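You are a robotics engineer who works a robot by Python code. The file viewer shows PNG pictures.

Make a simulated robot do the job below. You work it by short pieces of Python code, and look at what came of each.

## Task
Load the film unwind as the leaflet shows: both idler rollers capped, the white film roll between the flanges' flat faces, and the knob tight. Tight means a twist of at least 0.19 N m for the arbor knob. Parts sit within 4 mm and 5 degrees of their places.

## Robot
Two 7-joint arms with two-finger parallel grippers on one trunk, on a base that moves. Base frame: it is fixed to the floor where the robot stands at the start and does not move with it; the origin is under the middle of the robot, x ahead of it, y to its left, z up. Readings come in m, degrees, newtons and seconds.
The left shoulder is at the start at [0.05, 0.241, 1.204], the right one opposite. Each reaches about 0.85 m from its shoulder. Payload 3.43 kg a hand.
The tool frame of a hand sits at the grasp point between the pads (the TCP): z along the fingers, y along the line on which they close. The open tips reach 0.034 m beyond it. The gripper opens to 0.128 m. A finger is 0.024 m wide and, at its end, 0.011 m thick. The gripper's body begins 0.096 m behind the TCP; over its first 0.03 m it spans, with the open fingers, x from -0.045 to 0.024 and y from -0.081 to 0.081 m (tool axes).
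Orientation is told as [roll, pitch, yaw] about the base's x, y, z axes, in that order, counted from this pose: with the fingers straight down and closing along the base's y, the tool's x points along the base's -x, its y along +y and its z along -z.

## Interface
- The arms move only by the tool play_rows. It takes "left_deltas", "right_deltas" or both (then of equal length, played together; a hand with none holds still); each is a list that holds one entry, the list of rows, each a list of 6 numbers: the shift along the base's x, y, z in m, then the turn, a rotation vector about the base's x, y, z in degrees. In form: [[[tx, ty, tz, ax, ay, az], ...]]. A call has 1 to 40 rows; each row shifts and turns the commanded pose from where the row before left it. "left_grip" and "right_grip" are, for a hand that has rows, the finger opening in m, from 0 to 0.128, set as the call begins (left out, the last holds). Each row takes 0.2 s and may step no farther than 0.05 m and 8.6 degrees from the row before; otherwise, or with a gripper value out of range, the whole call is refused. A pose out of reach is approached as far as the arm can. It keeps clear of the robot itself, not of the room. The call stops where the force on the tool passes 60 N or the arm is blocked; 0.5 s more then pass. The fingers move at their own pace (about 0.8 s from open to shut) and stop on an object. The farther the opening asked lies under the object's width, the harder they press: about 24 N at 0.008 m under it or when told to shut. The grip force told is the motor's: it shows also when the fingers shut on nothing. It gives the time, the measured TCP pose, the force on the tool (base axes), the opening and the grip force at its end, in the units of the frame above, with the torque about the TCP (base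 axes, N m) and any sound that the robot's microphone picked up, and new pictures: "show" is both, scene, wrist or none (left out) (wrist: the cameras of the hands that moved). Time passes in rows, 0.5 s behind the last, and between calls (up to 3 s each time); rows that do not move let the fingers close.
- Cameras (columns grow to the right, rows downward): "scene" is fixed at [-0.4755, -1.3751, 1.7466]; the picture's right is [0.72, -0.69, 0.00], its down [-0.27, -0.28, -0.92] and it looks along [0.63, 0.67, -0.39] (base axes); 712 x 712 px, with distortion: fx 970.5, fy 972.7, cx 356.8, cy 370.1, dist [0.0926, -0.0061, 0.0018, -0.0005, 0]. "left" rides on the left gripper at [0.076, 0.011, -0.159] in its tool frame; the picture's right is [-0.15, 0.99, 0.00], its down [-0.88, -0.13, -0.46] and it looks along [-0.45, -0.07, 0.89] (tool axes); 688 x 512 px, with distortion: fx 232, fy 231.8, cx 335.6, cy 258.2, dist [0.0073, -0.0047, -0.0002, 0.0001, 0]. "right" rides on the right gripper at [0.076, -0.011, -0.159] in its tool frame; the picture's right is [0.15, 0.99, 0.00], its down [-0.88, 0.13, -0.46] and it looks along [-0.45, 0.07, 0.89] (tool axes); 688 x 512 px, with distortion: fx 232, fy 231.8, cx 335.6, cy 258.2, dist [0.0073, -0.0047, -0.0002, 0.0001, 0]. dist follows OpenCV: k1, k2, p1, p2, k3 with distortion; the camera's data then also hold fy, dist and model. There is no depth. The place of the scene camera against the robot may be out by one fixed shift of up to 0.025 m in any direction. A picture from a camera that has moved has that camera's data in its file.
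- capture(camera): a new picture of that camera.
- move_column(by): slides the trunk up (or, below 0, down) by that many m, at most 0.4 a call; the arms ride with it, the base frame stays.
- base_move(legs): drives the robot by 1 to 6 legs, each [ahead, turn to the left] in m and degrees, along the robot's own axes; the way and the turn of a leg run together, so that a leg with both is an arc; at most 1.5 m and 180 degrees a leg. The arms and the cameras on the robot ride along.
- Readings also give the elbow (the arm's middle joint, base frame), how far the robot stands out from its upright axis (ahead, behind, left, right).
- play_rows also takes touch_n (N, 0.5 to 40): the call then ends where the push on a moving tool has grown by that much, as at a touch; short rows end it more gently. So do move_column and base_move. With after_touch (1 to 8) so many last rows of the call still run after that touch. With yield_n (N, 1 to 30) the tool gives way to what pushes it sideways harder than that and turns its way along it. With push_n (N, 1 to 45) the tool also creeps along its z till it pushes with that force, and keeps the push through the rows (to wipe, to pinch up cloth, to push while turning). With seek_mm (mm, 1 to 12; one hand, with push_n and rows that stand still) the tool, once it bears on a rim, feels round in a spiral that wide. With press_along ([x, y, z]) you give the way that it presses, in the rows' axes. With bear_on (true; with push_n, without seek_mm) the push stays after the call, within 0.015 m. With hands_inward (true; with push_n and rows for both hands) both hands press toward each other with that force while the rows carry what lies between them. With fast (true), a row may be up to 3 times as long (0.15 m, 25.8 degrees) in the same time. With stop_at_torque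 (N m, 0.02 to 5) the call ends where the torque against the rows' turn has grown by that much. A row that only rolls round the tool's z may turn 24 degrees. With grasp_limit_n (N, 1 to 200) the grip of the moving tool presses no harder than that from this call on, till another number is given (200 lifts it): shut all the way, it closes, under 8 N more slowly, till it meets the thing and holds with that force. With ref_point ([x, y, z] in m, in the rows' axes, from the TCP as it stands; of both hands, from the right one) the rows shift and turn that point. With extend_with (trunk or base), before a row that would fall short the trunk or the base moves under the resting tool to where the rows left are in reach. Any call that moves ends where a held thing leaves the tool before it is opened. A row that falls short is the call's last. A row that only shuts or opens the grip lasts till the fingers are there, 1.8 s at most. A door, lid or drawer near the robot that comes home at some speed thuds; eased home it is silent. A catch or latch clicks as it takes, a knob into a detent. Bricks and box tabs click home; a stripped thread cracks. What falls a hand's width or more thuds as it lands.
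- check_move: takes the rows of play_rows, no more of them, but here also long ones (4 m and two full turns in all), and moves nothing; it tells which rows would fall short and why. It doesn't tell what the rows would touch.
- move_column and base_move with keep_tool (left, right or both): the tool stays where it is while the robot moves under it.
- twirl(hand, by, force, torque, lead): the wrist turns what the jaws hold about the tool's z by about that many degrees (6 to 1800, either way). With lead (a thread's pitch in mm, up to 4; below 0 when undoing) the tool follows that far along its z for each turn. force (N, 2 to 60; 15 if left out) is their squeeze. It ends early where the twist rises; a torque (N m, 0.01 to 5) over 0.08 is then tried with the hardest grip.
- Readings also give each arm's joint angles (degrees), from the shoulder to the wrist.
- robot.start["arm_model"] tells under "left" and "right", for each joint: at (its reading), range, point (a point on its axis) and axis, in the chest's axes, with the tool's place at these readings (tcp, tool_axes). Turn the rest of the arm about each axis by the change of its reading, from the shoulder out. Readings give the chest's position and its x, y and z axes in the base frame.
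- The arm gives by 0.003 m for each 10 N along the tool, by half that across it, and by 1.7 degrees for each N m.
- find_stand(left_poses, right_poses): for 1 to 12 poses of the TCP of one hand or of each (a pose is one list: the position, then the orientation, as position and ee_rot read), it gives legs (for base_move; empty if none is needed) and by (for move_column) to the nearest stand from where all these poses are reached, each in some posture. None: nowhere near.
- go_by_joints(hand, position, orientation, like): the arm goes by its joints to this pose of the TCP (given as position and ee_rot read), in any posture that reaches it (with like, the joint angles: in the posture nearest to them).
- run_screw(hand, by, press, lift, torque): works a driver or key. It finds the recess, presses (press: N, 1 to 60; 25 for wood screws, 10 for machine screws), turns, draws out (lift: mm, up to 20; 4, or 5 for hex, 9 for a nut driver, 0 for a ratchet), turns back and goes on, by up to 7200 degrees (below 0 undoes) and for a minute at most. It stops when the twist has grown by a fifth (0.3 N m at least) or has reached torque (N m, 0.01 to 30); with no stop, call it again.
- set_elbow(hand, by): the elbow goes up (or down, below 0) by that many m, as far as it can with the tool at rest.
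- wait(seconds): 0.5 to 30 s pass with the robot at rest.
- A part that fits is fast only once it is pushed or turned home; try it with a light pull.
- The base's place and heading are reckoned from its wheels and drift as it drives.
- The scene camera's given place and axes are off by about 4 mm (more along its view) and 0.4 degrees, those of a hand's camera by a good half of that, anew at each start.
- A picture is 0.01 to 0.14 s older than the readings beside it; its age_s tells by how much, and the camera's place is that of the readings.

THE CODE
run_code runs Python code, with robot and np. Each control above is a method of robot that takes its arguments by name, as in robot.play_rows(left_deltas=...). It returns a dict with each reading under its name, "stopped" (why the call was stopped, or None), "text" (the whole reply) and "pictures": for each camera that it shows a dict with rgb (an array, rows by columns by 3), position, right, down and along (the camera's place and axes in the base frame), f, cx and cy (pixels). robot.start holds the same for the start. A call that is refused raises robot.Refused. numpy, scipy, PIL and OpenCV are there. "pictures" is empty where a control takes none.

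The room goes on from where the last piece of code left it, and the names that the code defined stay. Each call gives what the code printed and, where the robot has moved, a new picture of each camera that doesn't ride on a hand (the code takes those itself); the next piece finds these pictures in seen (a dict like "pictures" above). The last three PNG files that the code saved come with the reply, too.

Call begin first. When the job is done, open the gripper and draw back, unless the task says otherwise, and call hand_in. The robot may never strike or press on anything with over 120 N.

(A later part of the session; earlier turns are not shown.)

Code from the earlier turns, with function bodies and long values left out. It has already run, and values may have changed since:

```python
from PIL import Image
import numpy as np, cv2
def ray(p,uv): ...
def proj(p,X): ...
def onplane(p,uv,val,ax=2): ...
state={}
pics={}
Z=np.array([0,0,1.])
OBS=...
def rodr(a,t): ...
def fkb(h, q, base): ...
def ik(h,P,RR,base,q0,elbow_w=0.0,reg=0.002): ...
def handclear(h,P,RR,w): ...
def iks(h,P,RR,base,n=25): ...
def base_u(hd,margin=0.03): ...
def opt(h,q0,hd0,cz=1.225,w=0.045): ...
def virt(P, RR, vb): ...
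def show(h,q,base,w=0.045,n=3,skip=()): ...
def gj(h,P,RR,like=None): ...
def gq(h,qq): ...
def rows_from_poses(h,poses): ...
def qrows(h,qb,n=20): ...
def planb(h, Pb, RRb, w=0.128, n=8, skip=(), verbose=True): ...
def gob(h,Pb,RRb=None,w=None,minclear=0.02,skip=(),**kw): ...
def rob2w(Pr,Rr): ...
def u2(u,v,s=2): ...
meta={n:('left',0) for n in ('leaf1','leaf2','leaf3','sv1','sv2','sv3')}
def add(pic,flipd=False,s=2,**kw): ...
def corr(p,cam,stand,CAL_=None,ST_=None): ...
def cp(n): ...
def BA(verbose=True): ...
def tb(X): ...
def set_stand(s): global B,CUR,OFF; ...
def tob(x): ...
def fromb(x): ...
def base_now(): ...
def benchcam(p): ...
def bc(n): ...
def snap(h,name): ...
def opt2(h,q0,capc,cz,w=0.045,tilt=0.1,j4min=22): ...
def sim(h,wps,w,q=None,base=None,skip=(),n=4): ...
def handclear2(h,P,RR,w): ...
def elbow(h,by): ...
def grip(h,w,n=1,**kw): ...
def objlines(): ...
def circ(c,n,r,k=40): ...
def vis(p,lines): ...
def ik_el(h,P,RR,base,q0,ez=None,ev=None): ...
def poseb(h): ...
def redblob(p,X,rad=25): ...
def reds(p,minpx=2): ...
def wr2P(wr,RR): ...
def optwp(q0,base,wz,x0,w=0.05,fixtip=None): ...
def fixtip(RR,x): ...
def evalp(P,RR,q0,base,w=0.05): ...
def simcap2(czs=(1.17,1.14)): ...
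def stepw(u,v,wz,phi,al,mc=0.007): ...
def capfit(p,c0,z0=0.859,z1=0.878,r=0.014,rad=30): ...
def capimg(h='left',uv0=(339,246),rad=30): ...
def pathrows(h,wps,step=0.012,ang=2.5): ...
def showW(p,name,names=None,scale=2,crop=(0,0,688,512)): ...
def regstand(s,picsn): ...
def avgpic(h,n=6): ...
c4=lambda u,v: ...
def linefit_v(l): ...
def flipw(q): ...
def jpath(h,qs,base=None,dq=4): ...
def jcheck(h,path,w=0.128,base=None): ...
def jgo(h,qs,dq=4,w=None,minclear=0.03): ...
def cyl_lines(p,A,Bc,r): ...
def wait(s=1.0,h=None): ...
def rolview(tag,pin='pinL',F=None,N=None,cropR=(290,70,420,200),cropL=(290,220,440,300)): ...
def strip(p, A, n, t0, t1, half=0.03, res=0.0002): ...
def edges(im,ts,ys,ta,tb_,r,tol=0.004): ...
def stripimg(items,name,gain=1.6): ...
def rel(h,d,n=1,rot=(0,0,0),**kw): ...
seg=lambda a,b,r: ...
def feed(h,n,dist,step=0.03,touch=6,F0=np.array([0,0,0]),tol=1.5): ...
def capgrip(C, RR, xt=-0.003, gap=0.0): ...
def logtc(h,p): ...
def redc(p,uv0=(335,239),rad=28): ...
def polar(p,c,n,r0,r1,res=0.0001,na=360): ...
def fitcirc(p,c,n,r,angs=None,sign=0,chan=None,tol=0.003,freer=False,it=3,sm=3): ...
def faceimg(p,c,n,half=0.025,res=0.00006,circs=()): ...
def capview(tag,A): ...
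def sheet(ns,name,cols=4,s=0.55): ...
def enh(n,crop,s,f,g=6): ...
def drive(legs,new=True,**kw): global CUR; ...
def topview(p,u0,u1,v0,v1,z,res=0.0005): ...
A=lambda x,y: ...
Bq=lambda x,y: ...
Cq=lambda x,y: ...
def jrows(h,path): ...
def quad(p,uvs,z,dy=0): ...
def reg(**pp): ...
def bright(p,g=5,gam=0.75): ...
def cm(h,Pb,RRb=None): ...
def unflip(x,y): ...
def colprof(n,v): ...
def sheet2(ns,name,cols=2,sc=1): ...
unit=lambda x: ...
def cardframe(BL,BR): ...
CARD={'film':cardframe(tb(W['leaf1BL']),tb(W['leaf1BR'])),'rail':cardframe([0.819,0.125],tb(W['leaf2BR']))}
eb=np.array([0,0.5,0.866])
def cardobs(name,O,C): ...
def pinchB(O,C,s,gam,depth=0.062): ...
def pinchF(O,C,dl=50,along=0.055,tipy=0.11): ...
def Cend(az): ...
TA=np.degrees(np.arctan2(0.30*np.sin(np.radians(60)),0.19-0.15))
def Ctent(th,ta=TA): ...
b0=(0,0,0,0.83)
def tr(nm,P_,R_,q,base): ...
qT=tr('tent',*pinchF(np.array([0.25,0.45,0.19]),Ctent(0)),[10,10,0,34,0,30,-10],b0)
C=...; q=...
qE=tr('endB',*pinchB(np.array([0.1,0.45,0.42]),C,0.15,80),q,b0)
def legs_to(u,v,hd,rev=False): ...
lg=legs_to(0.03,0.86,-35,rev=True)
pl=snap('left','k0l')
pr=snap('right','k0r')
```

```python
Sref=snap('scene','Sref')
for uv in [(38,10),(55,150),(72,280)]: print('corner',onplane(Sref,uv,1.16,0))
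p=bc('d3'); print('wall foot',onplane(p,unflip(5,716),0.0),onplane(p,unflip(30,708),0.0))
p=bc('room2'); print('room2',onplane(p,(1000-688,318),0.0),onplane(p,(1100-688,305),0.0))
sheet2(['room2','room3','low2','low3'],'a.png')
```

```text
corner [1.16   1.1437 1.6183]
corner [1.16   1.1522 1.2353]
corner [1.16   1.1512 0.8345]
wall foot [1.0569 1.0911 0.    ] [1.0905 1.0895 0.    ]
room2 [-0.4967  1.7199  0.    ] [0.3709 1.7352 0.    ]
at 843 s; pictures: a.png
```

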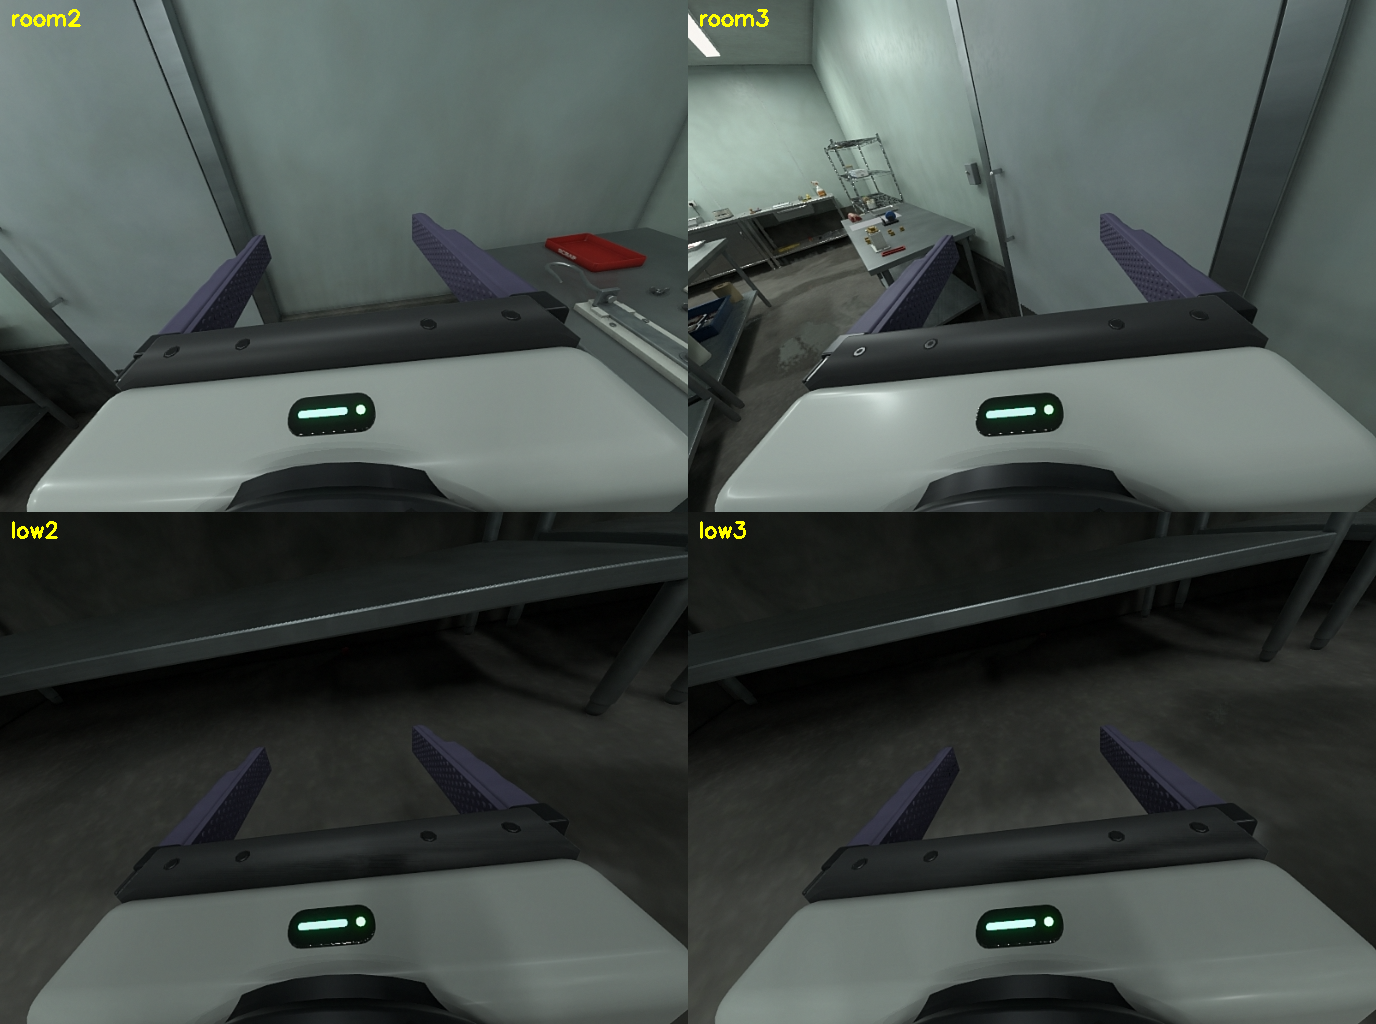

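```python
OBS['lwall']=lambda X:1.10-X[:,1]
O,C=CARD['film']
for base in [(0.17,0.55,-45,1.2),(0.17,0.60,-45,1.2),(0.17,0.62,-55,1.2),(0.17,0.66,-45,1.2),(0.17,0.66,-35,1.2)]:
    for gam in (80,):
        Pp,RRp=pinchB(O,C,0.16,gam); q,e,a=ik('left',Pp,RRp,base,np.array([90,60,-110,50,10,70,-80.])); print(base,round(e,3),end=''); show('left',q,base,0.04,skip=('filmB',))
        Pq=Pp-RRp[:,2]*0.085; q,e,a=ik('left',Pq,RRp,base,q); print('   pre',round(e,3),end=''); show('left',q,base,0.04)
        print('   travel',end=''); show('left',np.array(state['left_joint angles']),base,0.128)
```

```text
(0.17, 0.55, -45, 1.2) 0.0   [  61.   69. -107.   16.   23.  109.  -85.] elb [0.6531 0.8086 1.1335] [('tray', 0.068, 'box'), ('table', 0.104, 'body'), ('filmF', 0.111, 'tip')]
   pre 0.02   [ 53.  73. -96.   8.  20. 115. -83.] elb [0.6421 0.8303 1.1326] [('filmB', 0.012, 'tip'), ('tray', 0.088, 'body'), ('lwall', 0.09, 'wrist')]
   travel   [  85.   65.  -57.  129.   38.  -70. -119.] elb [0.6738 0.7731 1.1977] [('strap', 0.175, 'elbow'), ('filmB', 0.177, 'tip'), ('tray', 0.233, 'elbow')]
(0.17, 0.6, -45, 1.2) 0.0   [  72.   74. -113.   34.   20.   96.  -87.] elb [0.6509 0.8742 1.1609] [('tray', 0.068, 'box'), ('table', 0.104, 'body'), ('filmF', 0.111, 'tip')]
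   pre 0.01   [  59.   69. -106.    8.   26.  114.  -82.] elb [0.6525 0.8573 1.1289] [('filmB', 0.02, 'tip'), ('tray', 0.085, 'box'), ('lwall', 0.085, 'wrist')]
   travel   [  85.   65.  -57.  129.   38.  -70. -119.] elb [0.6738 0.8231 1.1977] [('strap', 0.175, 'elbow'), ('filmB', 0.179, 'tip'), ('lwall', 0.218, 'elbow')]
(0.17, 0.62, -55, 1.2) 0.0   [  75.   89. -122.   44.   25.   94.  -92.] elb [0.6616 0.8779 1.1835] [('tray', 0.068, 'box'), ('table', 0.104, 'body'), ('filmF', 0.111, 'tip')]
   pre 0.005   [ 24.  79. -62.  11.  16. 115. -83.] elb [0.6656 0.8567 1.1328] [('filmB', 0.023, 'tip'), ('tray', 0.083, 'box'), ('lwall', 0.084, 'wrist')]
   travel   [  85.   65.  -57.  129.   38.  -70. -119.] elb [0.7049 0.7522 1.1977] [('strap', 0.182, 'elbow'), ('filmB', 0.199, 'elbow'), ('tray', 0.233, 'elbow')]
(0.17, 0.66, -45, 1.2) 0.0   [  77.   73. -113.   44.   17.   86.  -86.] elb [0.655  0.9275 1.1678] [('tray', 0.068, 'box'), ('table', 0.104, 'body'), ('filmF', 0.111, 'tip')]
   pre 0.0   [  65.   65. -109.   11.   24.  109.  -82.] elb [0.6617 0.8963 1.1323] [('filmB', 0.026, 'tip'), ('tray', 0.08, 'box'), ('lwall', 0.082, 'wrist')]
   travel   [  85.   65.  -57.  129.   38.  -70. -119.] elb [0.6738 0.8831 1.1977] [('lwall', 0.158, 'elbow'), ('strap', 0.182, 'elbow'), ('filmB', 0.183, 'tip')]
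(0.17, 0.66, -35, 1.2) 0.0   [  76.   53. -109.   28.   15.   90.  -81.] elb [0.6435 0.9109 1.1435] [('tray', 0.068, 'box'), ('table', 0.104, 'body'), ('filmF', 0.111, 'tip')]
   pre 0.007   [  72.   51. -108.    8.   17.  105.  -79.] elb [0.6418 0.9045 1.1278] [('filmB', 0.022, 'tip'), ('lwall', 0.083, 'wrist'), ('tray', 0.083, 'box')]
   travel   [  85.   65.  -57.  129.   38.  -70. -119.] elb [0.6274 0.9672 1.1977] [('lwall', 0.074, 'elbow'), ('filmB', 0.175, 'tip'), ('strap', 0.194, 'upper')]
at 843 s; pictures: none, as the robot has not moved
```

```python
r=drive([[0.10,0],[0,50.4],[0.29,0],[0,-35]])
pl=snap('left','k1l'); showW(pl,'a.png')
```

```text
stand 26 [  0.1605   0.4566 -90.4689   1.2074] None  [0.597, 0.28, 0.582, 0.587]
at 850 s; pictures: scene, a.png
```

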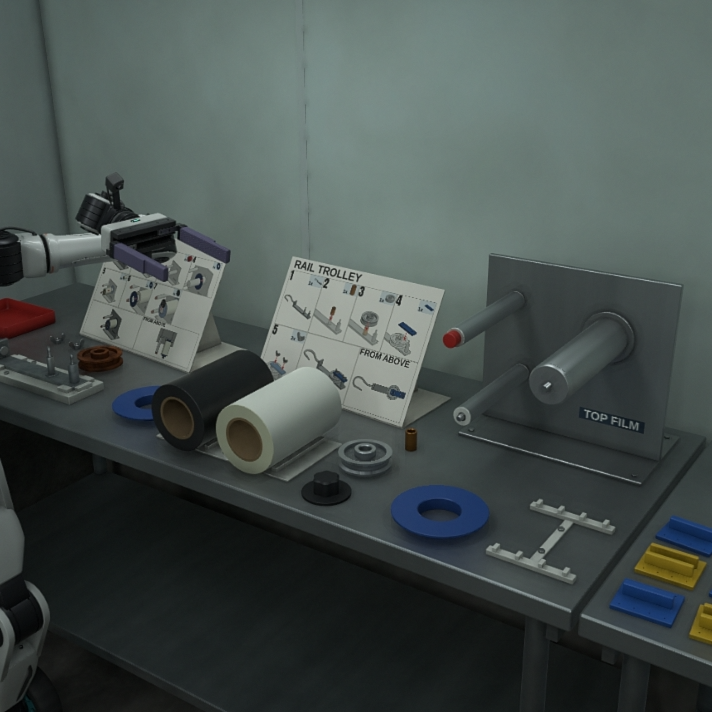

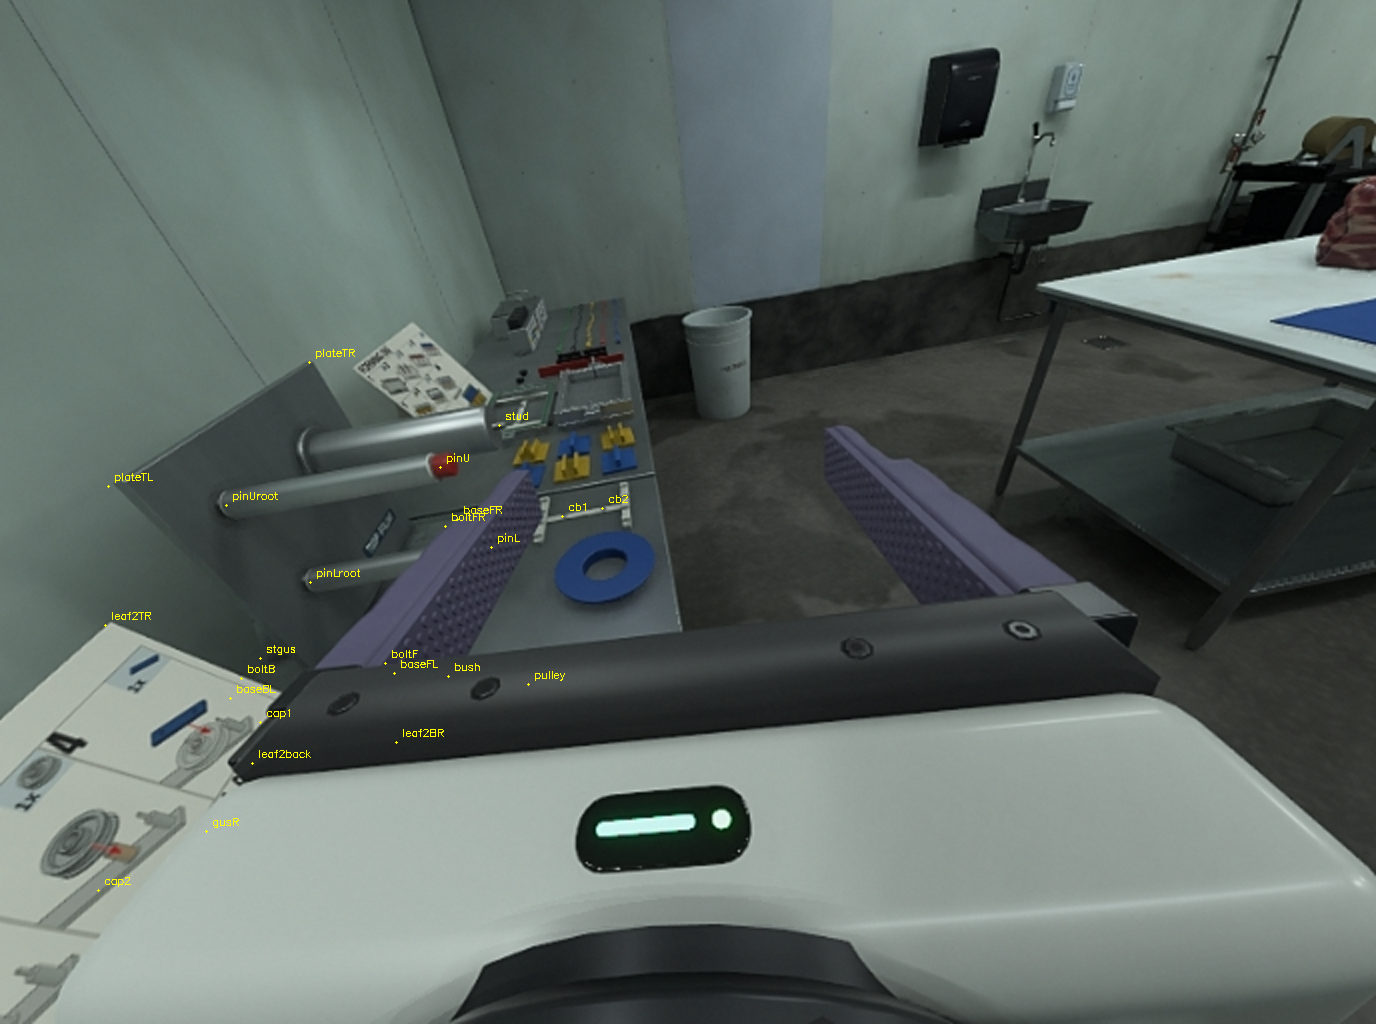

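```python
reg(k1l=dict(plateTL=(115,484),plateTR=(311,361),leaf2TR=(109,622),stud=(501,425)))
r=drive([[-0.25,0],[0,35]])
pl=snap('left','k2l'); showW(pl,'a.png'); pr=snap('right','k2r'); showW(pr,'b.png')
```

```text
stand 26 [ 0.0063 -0.0301] -0.7713771355171402 rms 0.53 (0.16106398005084308, 0.4572948922006956, -90.33108055531709, 1.2074)
stand 27 [  0.1639   0.7103 -55.1236   1.2081] None  [0.596, 0.28, 0.582, 0.588]
at 854 s; pictures: scene, a.png, b.png
```

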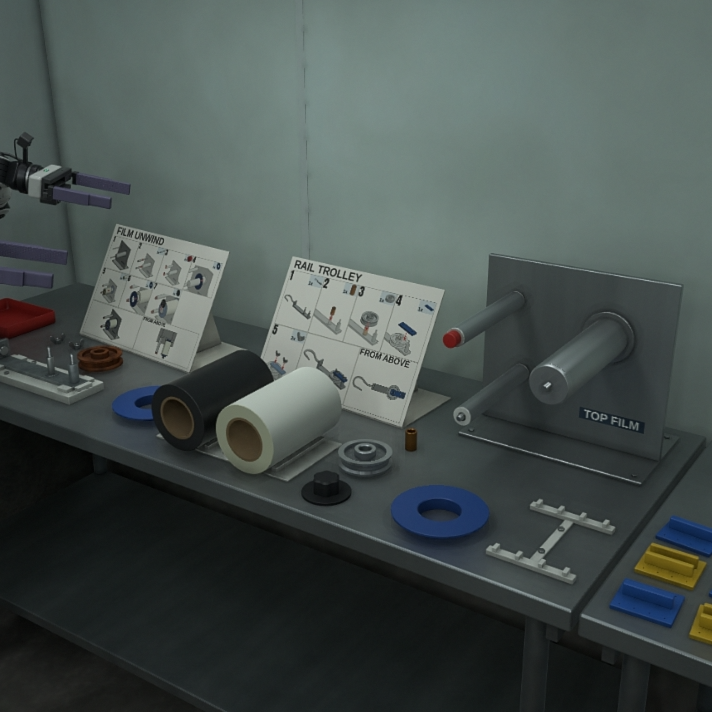

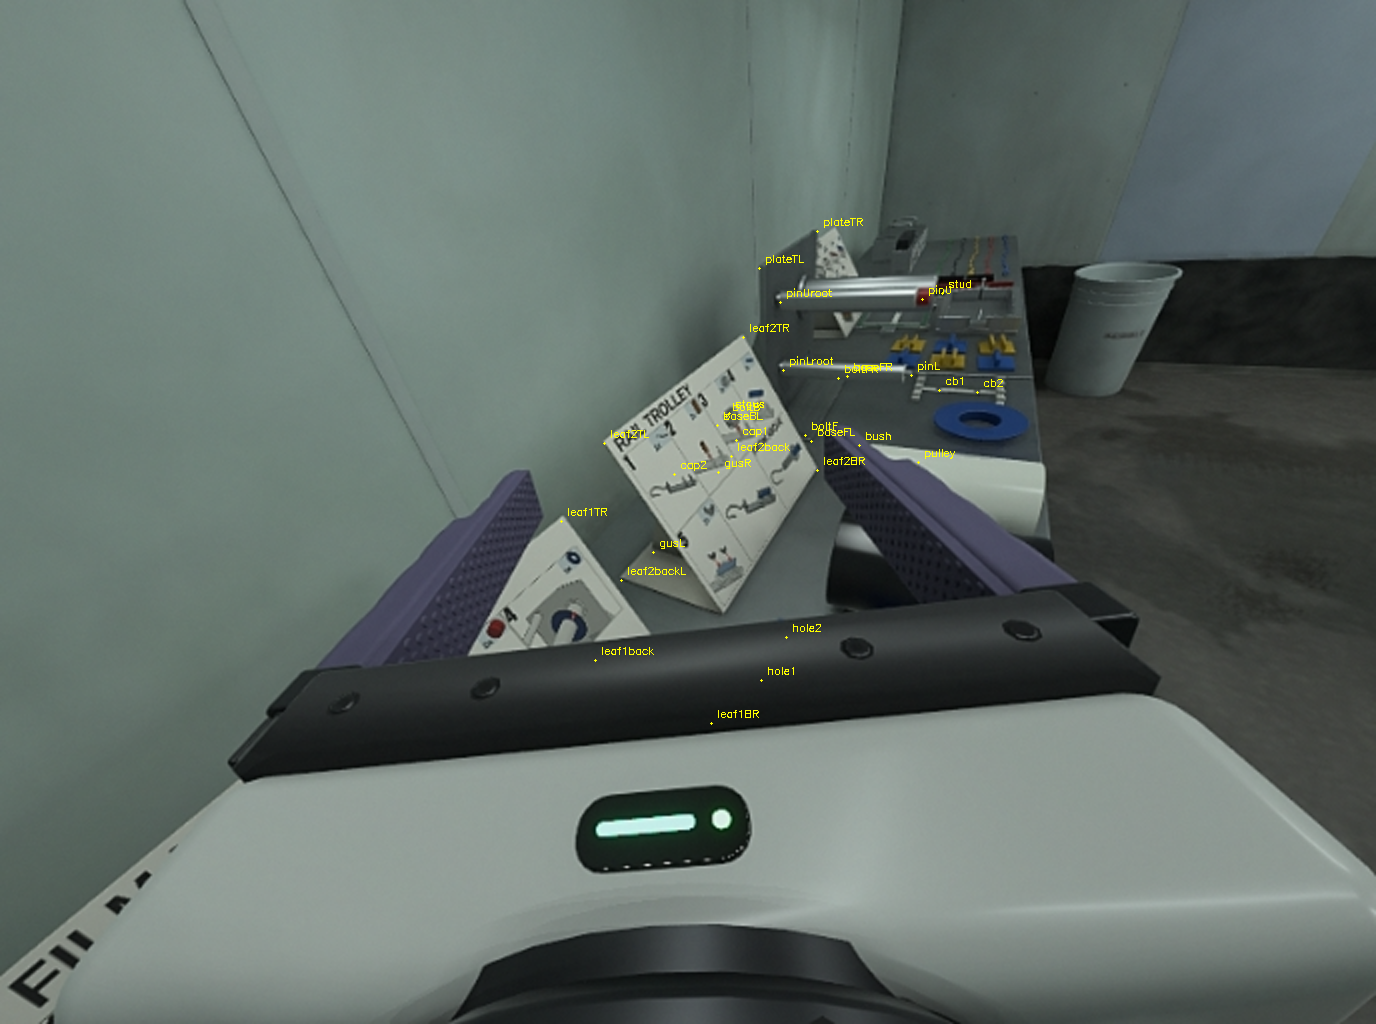

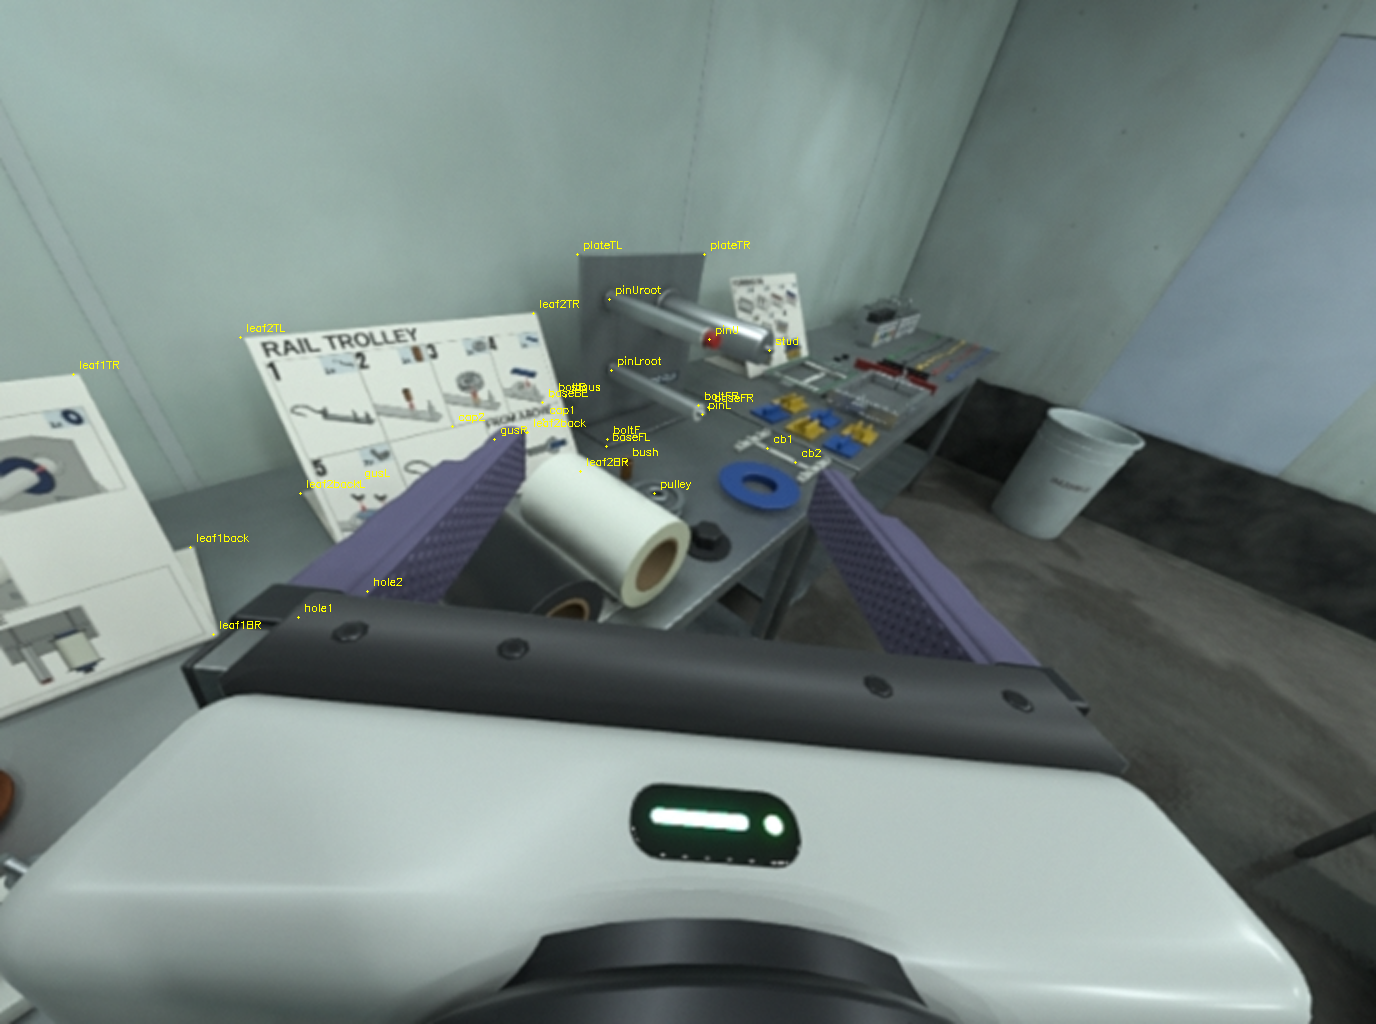

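```python
reg(k2l=dict(plateTL=(760,267),leaf2TR=(744,337),leaf2TL=(605,442),leaf1TR=(563,517),leaf2backL=(622,578)),k2r=dict(plateTL=(579,255),plateTR=(705,254),leaf2TL=(245,338),leaf2TR=(536,313),leaf1TR=(79,374),leaf1BR=(217,635),leaf1back=(191,548)))
O,C=CARD['film']; Pp,RRp=pinchB(O,C,0.16,80); Pq=Pp-RRp[:,2]*0.085; b=base_now()
qp,e,a=ik('left',Pq,RRp,b,np.array([70,80,-110,35,20,90,-88.])); print(e); show('left',qp,b,0.05)
qh,e,a=ik('left',Pq+[-0.06,0,0.2],RRp,b,qp); print(e); show('left',qh,b,0.05)
mid=np.array([88,85,-85,85,15,0,-95.])
for qs in ([qh],[mid,qh]):
    path=jpath('left',[state['left_joint angles']]+qs); print(jcheck('left',path))
    for q in path[::6]: print('  ',np.round(fkb('left',q,b)[0],3),end=''); show('left',q,b,0.128)
```

```text
stand 27 [ 0.0098 -0.0258] -0.7630180614287101 rms 0.51 (0.16467173783159283, 0.7138794871508409, -55.11523020136936, 1.2081)
2.9385795032415124e-06
   [  65.   83. -112.   34.   26.   98.  -89.] elb [0.6683 0.9476 1.1779] [('filmB', 0.03, 'tip'), ('tray', 0.08, 'box'), ('lwall', 0.082, 'wrist')]
7.920202057190815e-06
   [ 59. 112. -68.  71.   4.  83. -61.] elb [0.5873 1.045  1.2639] [('lwall', -0.0, 'elbow'), ('filmB', 0.115, 'tip'), ('strap', 0.203, 'upper')]
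(-0.0, 'lwall', 'elbow', array([ 59., 112., -68.,  71.,   4.,  83., -61.]))
   [0.695 0.401 1.292]   [  84.   66.  -57.  128.   37.  -66. -118.] elb [0.699  0.8515 1.2047] [('strap', 0.188, 'elbow'), ('lwall', 0.19, 'elbow'), ('filmB', 0.214, 'tip')]
   [0.759 0.4   1.309]   [  80.   73.  -59.  119.   32.  -43. -109.] elb [0.6914 0.8898 1.2004] [('lwall', 0.153, 'elbow'), ('filmB', 0.183, 'tip'), ('strap', 0.189, 'elbow')]
   [0.817 0.426 1.316]   [  76.   80.  -61.  110.   27.  -19. -100.] elb [0.6792 0.9266 1.2014] [('lwall', 0.117, 'elbow'), ('filmB', 0.164, 'finger'), ('strap', 0.197, 'upper')]
   [0.857 0.473 1.309]   [ 73.  88. -62. 101.  22.   5. -91.] elb [0.663  0.9609 1.2077] [('lwall', 0.085, 'elbow'), ('filmB', 0.132, 'body'), ('strap', 0.199, 'upper')]
   [0.877 0.536 1.288]   [ 69.  95. -64.  92.  16.  28. -82.] elb [0.6433 0.9917 1.2191] [('lwall', 0.056, 'elbow'), ('filmB', 0.099, 'body'), ('strap', 0.2, 'upper')]
   [0.876 0.617 1.257]   [ 65. 102. -66.  83.  11.  52. -73.] elb [0.6208 1.0181 1.2355] [('lwall', 0.029, 'elbow'), ('filmB', 0.085, 'body'), ('strap', 0.203, 'upper')]
   [0.852 0.713 1.226]   [ 61. 109. -67.  74.   6.  75. -64.] elb [0.596  1.0393 1.2562] [('lwall', 0.006, 'elbow'), ('filmB', 0.068, 'finger'), ('strap', 0.203, 'upper')]
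(-0.0, 'lwall', 'elbow', array([ 59., 112., -68.,  71.,   4.,  83., -61.]))
   [0.702 0.4   1.291]   [  85.   66.  -58.  127.   37.  -66. -118.] elb [0.6991 0.8509 1.2063] [('strap', 0.19, 'elbow'), ('lwall', 0.19, 'elbow'), ('filmB', 0.208, 'tip')]
   [0.815 0.403 1.293]   [  86.   73.  -68.  112.   29.  -43. -110.] elb [0.6925 0.8857 1.2081] [('filmB', 0.15, 'tip'), ('lwall', 0.158, 'elbow'), ('strap', 0.196, 'elbow')]
   [0.922 0.45  1.272]   [  87.   79.  -77.   97.   21.  -19. -102.] elb [0.6818 0.9201 1.2087] [('filmB', 0.11, 'body'), ('lwall', 0.126, 'elbow'), ('wall', 0.156, 'tip')]
   [0.991 0.529 1.234]   [ 87.  86. -84.  84.  14.   4. -93.] elb [0.6667 0.9541 1.2078] [('filmB', 0.055, 'box'), ('wall', 0.087, 'tip'), ('lwall', 0.093, 'elbow')]
   [0.967 0.584 1.226]   [ 78.  94. -79.  80.  11.  28. -84.] elb [0.6455 0.989  1.212 ] [('filmB', 0.045, 'box'), ('lwall', 0.059, 'elbow'), ('wall', 0.11, 'tip')]
   [0.923 0.65  1.219]   [ 70. 102. -75.  77.   8.  51. -74.] elb [0.6213 1.0184 1.2276] [('lwall', 0.028, 'elbow'), ('filmB', 0.066, 'finger'), ('wall', 0.157, 'finger')]
   [0.863 0.723 1.217]   [ 62. 109. -70.  73.   5.  75. -65.] elb [0.5958 1.04   1.2534] [('lwall', 0.005, 'elbow'), ('filmB', 0.056, 'tip'), ('strap', 0.203, 'upper')]
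at 854 s; pictures: none, as the robot has not moved
```

```python
def Raz(RR,daz): return rodr(Z,np.radians(daz))@RR
q1,e,a=ik('left',wr2P([0.80,0.68,1.33],Raz(RRp,30)),Raz(RRp,30),b,np.array([95,70,-85,85,20,0,-100.])); print(e); show('left',q1,b,0.05)
q2,e,a=ik('left',wr2P([0.93,0.84,1.33],Raz(RRp,15)),Raz(RRp,15),b,np.array([100,85,-100,45,20,60,-90.])); print(e); show('left',q2,b,0.05)
q3,e,a=ik('left',wr2P([0.93,0.975,1.25],RRp),RRp,b,np.array([85,90,-112,40,20,90,-88.])); print(e); show('left',q3,b,0.05)
path=jpath('left',[state['left_joint angles'],q1,q2,q3,qp]); print(jcheck('left',path,0.05))
for q in path[::5]: print('  ',np.round(fkb('left',q,b)[0],3),end=''); show('left',q,b,0.05)
```

```text
1.778380491241061e-05
   [  96.   81.  -75.   94.   96.  -30. -153.] elb [0.677  0.9315 1.2203] [('lwall', 0.112, 'elbow'), ('filmB', 0.14, 'tip'), ('strap', 0.2, 'upper')]
1.1545937305079575e-05
   [120.  84. -98.  58. -30.  64. -32.] elb [0.6682 0.9494 1.2306] [('lwall', 0.094, 'elbow'), ('filmB', 0.138, 'box'), ('wall', 0.144, 'body')]
7.5983471078248e-06
   [ 93.  97. -82.  52. -15.  92. -52.] elb [0.6335 1.005  1.2099] [('lwall', 0.041, 'elbow'), ('filmB', 0.077, 'tip'), ('wall', 0.17, 'body')]
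(0.003, 'filmB', 'tip', array([  75.,   88., -101.,   41.,   11.,   95.,  -75.]))
   [0.694 0.401 1.28 ]   [  86.   66.  -58.  127.   42.  -67. -122.] elb [0.6991 0.8508 1.2078] [('lwall', 0.19, 'elbow'), ('strap', 0.191, 'elbow'), ('filmB', 0.231, 'tip')]
   [0.744 0.402 1.256]   [  89.   71.  -64.  115.   61.  -54. -133.] elb [0.6938 0.8799 1.2156] [('lwall', 0.162, 'elbow'), ('filmB', 0.176, 'tip'), ('strap', 0.199, 'upper')]
   [0.809 0.422 1.267]   [  93.   77.  -70.  103.   81.  -41. -144.] elb [0.6856 0.9089 1.2197] [('lwall', 0.134, 'elbow'), ('filmB', 0.139, 'tip'), ('strap', 0.2, 'upper')]
   [0.897 0.467 1.307]   [  97.   81.  -75.   93.   92.  -27. -149.] elb [0.6768 0.932  1.2208] [('lwall', 0.111, 'elbow'), ('filmB', 0.143, 'body'), ('strap', 0.2, 'upper')]
   [0.959 0.508 1.373]   [ 100.   82.  -79.   87.   73.  -12. -131.] elb [0.6755 0.9346 1.2233] [('lwall', 0.109, 'elbow'), ('wall', 0.151, 'tip'), ('filmB', 0.169, 'body')]
   [0.977 0.545 1.429]   [ 104.   82.  -82.   81.   53.    2. -112.] elb [0.6742 0.9374 1.2255] [('lwall', 0.106, 'elbow'), ('wall', 0.133, 'tip'), ('filmB', 0.192, 'body')]
   [0.967 0.566 1.457]   [108.  83. -86.  76.  33.  17. -93.] elb [0.6728 0.9402 1.2273] [('lwall', 0.103, 'elbow'), ('wall', 0.145, 'tip'), ('filmB', 0.185, 'wrist')]
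   [0.949 0.572 1.445]   [112.  83. -90.  70.  13.  32. -74.] elb [0.6714 0.9431 1.2287] [('lwall', 0.1, 'elbow'), ('wall', 0.159, 'body'), ('filmB', 0.183, 'wrist')]
   [0.941 0.577 1.393]   [115.  84. -93.  65.  -7.  46. -55.] elb [0.6699 0.9459 1.2298] [('lwall', 0.098, 'elbow'), ('wall', 0.154, 'body'), ('filmB', 0.184, 'box')]
   [0.948 0.599 1.313]   [119.  84. -97.  59. -26.  61. -36.] elb [0.6685 0.9488 1.2305] [('lwall', 0.095, 'elbow'), ('wall', 0.145, 'body'), ('filmB', 0.146, 'box')]
   [0.921 0.682 1.232]   [104.  92. -89.  55. -22.  80. -43.] elb [0.6512 0.9805 1.211 ] [('lwall', 0.064, 'elbow'), ('filmB', 0.076, 'tip'), ('wall', 0.154, 'body')]
   [0.892 0.736 1.178]   [ 88.  95. -87.  49.  -8.  93. -58.] elb [0.6422 0.9936 1.2093] [('filmB', 0.05, 'tip'), ('lwall', 0.054, 'elbow'), ('wall', 0.162, 'body')]
   [0.898 0.733 1.087]   [  75.   88. -101.   41.   11.   95.  -75.] elb [0.6598 0.9662 1.1971] [('filmB', 0.003, 'tip'), ('lwall', 0.076, 'elbow'), ('tray', 0.146, 'box')]
at 854 s; pictures: none, as the robot has not moved
```

```python
grip('left',0.05,quiet=True)
r=jgo('left',[q2],minclear=0.06)
r=gob('left',wr2P([0.94,0.93,1.27],RRp),RRp,quiet=True,minclear=0.04)
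p=snap('left','k3'); showW(p,'a.png')
```

```text
jplan 34 (0.094, 'lwall', 'elbow', array([120.,  84., -98.,  58., -30.,  64., -32.]))
   [ 136.   84. -117.   58.  -26.   63.  -34.] elb [0.6657 0.9526 1.2411] [('lwall', 0.092, 'elbow'), ('filmB', 0.14, 'box'), ('wall', 0.144, 'body')]
plan: worst (0.063, 'lwall', 'elbow', 1.0) err 0.0 0.0   [ 135.   93. -117.   52.  -22.   88.  -46.] elb [0.6504 0.9815 1.2076] [('lwall', 0.063, 'elbow'), ('filmB', 0.084, 'finger'), ('wall', 0.16, 'body')]
   [ 133.   93. -114.   53.  -23.   88.  -46.] elb [0.649  0.9832 1.2026] [('lwall', 0.061, 'elbow'), ('filmB', 0.085, 'finger'), ('wall', 0.162, 'body')]
at 864 s; pictures: scene, a.png
```

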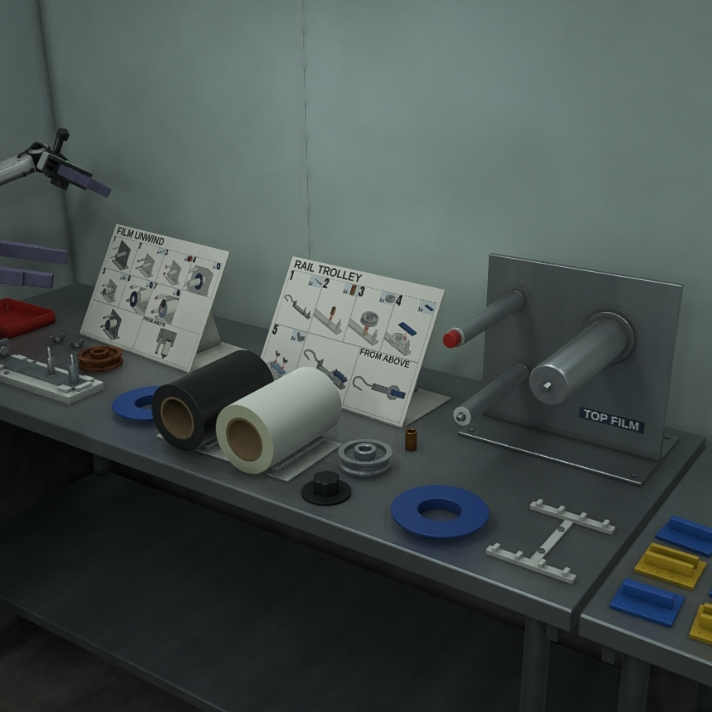

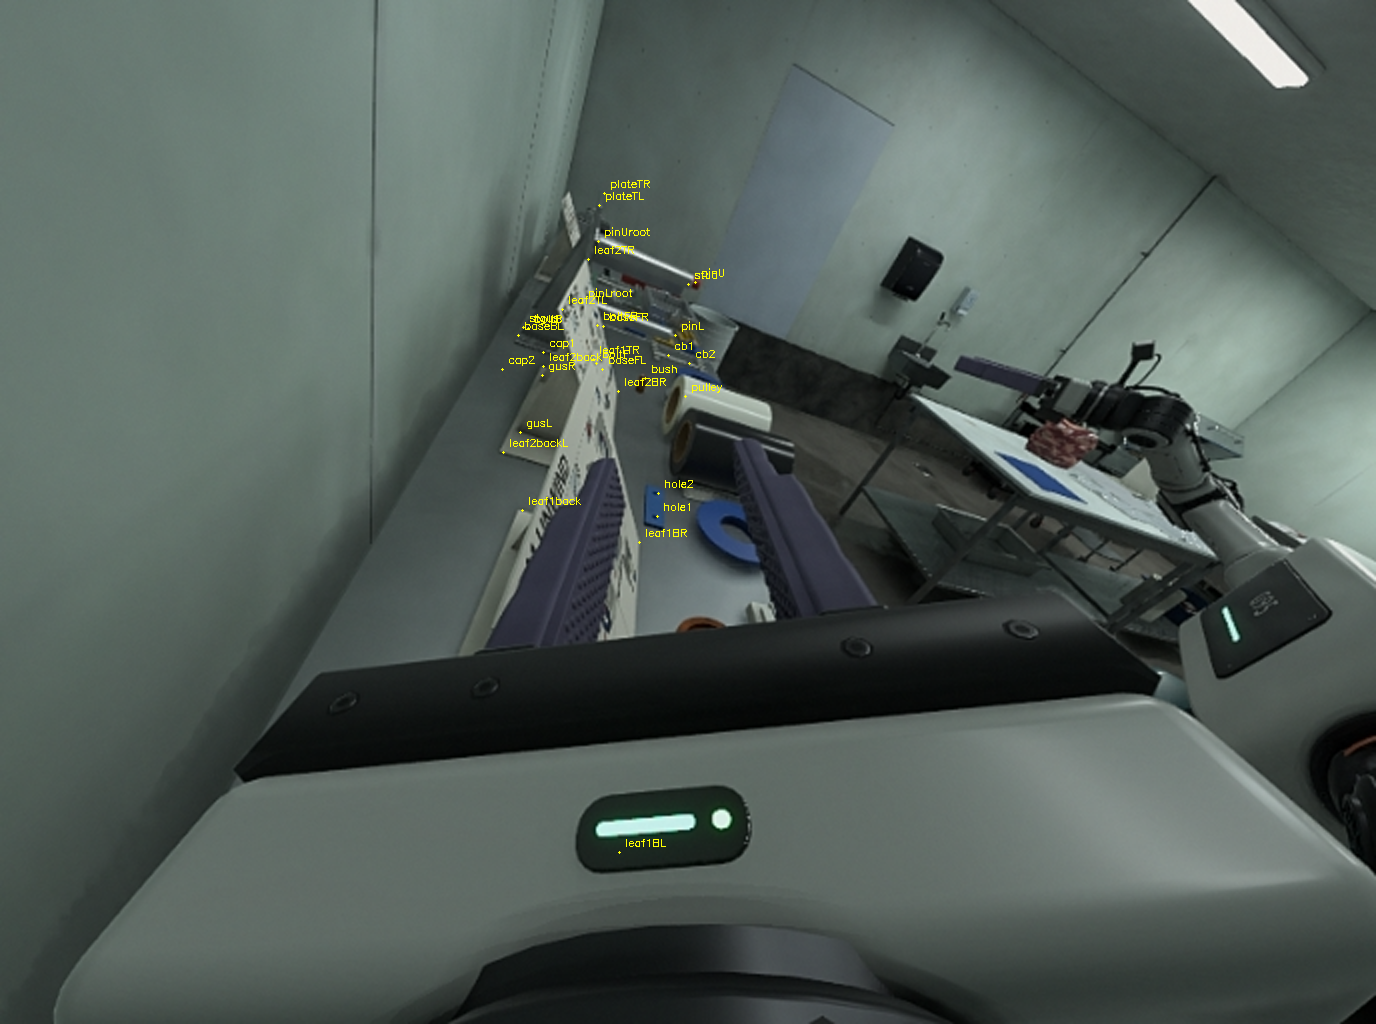

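```python
def cardlines(O,C,gus=True):
    ex=np.array([1.,0,0]); ey=np.array([0,1.,0]); L=0.42
    ls=[[0*ex,L*ex,L*ex+0.3*eb,0.3*eb,0*ex,0.19*ey,0.19*ey+L*ex,L*ex]]
    out=[]
    for l in ls:
        l=np.array(l); d=np.vstack([a+(b-a)*np.linspace(0,1,12)[:,None] for a,b in zip(l[:-1],l[1:])]); out.append(O+d@C.T)
    return out
def showC(p,name,cards,scale=2,crop=(0,0,688,512),g=1,flip=False,pts=None):
    im=cv2.resize(np.ascontiguousarray((p['rgb'] if g==1 else bright(p,g,0.8))[crop[1]:crop[3],crop[0]:crop[2]]),None,fx=scale,fy=scale,interpolation=cv2.INTER_CUBIC)
    X=[l for c in cards for l in cardlines(*c)]+([np.atleast_2d(pts)] if pts is not None else [])
    for l in X:
        d=l-p['position']; l=l[(d@p['along'])>0.35*np.linalg.norm(d,axis=1)]
        if len(l)==0: continue
        for uv in proj(p,l): cv2.circle(im,(int(round((uv[0]-crop[0]+0.5)*scale-0.5)),int(round((uv[1]-crop[1]+0.5)*scale-0.5))),2,(0,255,0),-1)
    Image.fromarray(np.ascontiguousarray(im[::-1,::-1]) if flip else im).save(name)
r=gob('left',wr2P([0.945,0.99,1.21],RRp),RRp,quiet=True,minclear=0.03)
r=gob('left',Pq+[0.01,0.005,0.03],RRp,quiet=True,minclear=0.02,step=0.02)
p=snap('left','k4'); showC(p,'a.png',[CARD['film']])
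```

```text
plan: worst (0.05, 'filmB', 'tip', 0.88) err 0.0 0.0   [ 129.   95. -121.   43.  -17.   97.  -57.] elb [0.6448 0.989  1.1937] [('filmB', 0.052, 'tip'), ('lwall', 0.057, 'elbow'), ('wall', 0.155, 'body')]
   [ 126.   94. -119.   41.  -15.   98.  -58.] elb [0.6462 0.9873 1.1963] [('filmB', 0.052, 'tip'), ('lwall', 0.059, 'elbow'), ('wall', 0.154, 'body')]
plan: worst (0.027, 'filmB', 'tip', 0.75) err 0.0 0.0   [  90.   82. -142.   31.   33.  101.  -86.] elb [0.6729 0.9391 1.1909] [('filmB', 0.03, 'tip'), ('lwall', 0.077, 'wrist'), ('tray', 0.111, 'box')]
   [  97.   83. -144.   33.   29.  100.  -85.] elb [0.6701 0.9459 1.1889] [('filmB', 0.029, 'tip'), ('lwall', 0.077, 'wrist'), ('tray', 0.111, 'box')]
at 867 s; pictures: scene, a.png
```

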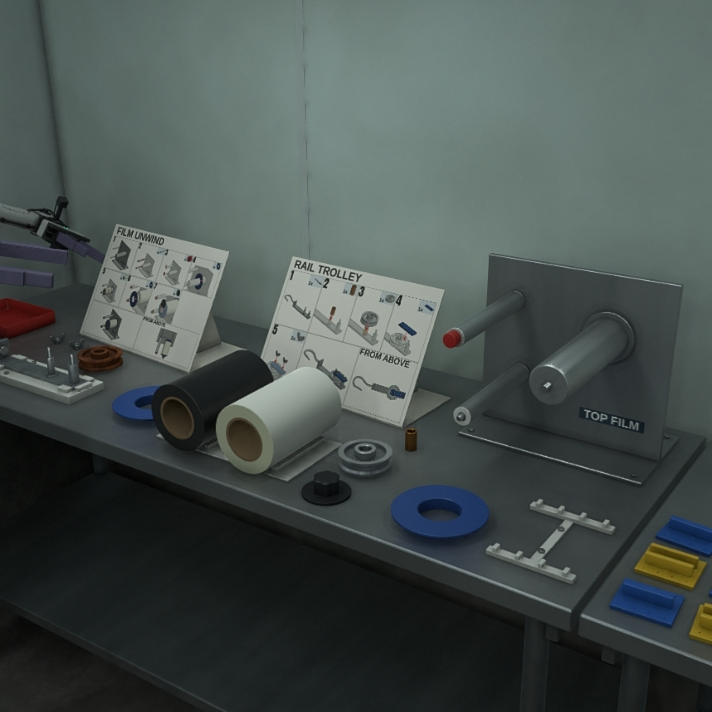

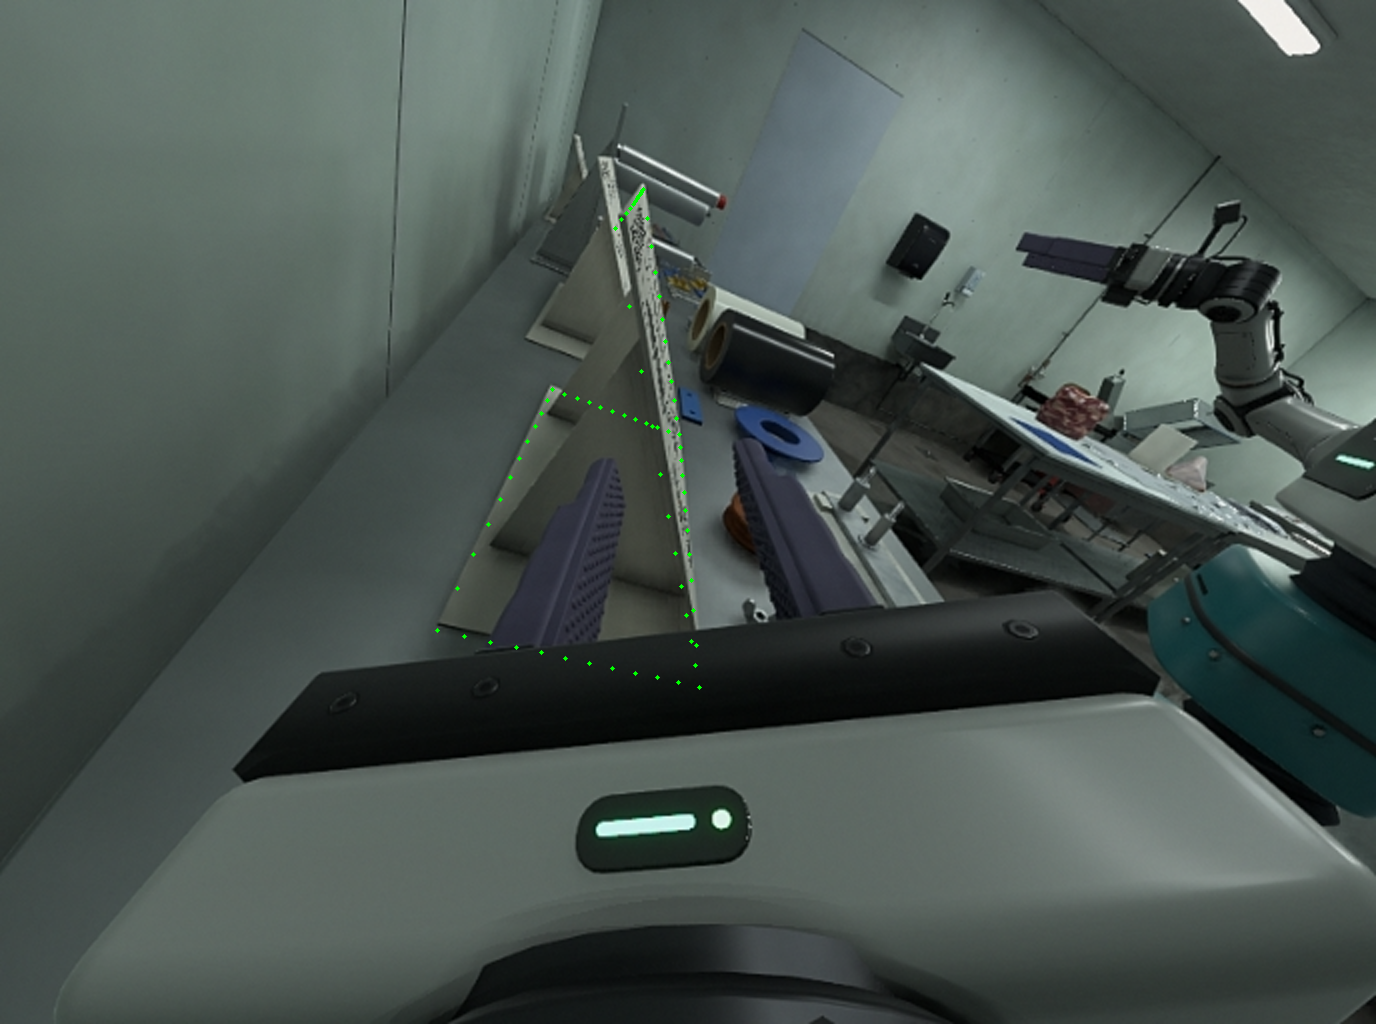

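```python
def tocard(X,O,C): return (np.array(X)-O)@C
def oncardplane(p,uv,O,C,x=0.08):
    o,v=ray(p,uv); t=(x-(o-O)@C[:,0])/(v@C[:,0]); return tocard(o+v*t,O,C)
print('gusset',oncardplane(p,u2(490,545),O,C),oncardplane(p,u2(644,338),O,C),'flap corner',oncardplane(p,u2(440,625),O,C,0),'top',oncardplane(p,u2(622,220),O,C,0))
r=gob('left',Pq,RRp,quiet=True,minclear=0.015,step=0.02)
r=rel('left',Pp-poseb('left')[0],10,touch_n=3)
r0=wait(1.0,'left'); p=snap('left','k5'); showC(p,'a.png',[CARD['film']])
```

```text
gusset [0.08   0.1798 0.0101] [0.08   0.1205 0.2044] flap corner [0.     0.1885 0.006 ] top [0.     0.1484 0.2632]
plan: worst (0.029, 'filmB', 'tip', 0.5) err 0.0 0.0   [  90.   82. -145.   36.   34.   99.  -90.] elb [0.6715 0.9425 1.1834] [('filmB', 0.03, 'tip'), ('tray', 0.08, 'box'), ('lwall', 0.082, 'wrist')]
   [  88.   81. -145.   34.   37.  100.  -91.] elb [0.672  0.9377 1.1844] [('filmB', 0.029, 'tip'), ('tray', 0.081, 'box'), ('lwall', 0.082, 'wrist')]
left P [0.8849 0.665  1.0064] F [ 0.1 -0.  -0.4] T [0. 0. 0.] w 0.0503  
left P [0.885  0.6651 1.0065] F [-0.19  0.16  0.23] T [ 0.039 -0.008  0.   ] w 0.0503 gf 0.0
at 873 s; pictures: scene, a.png
```

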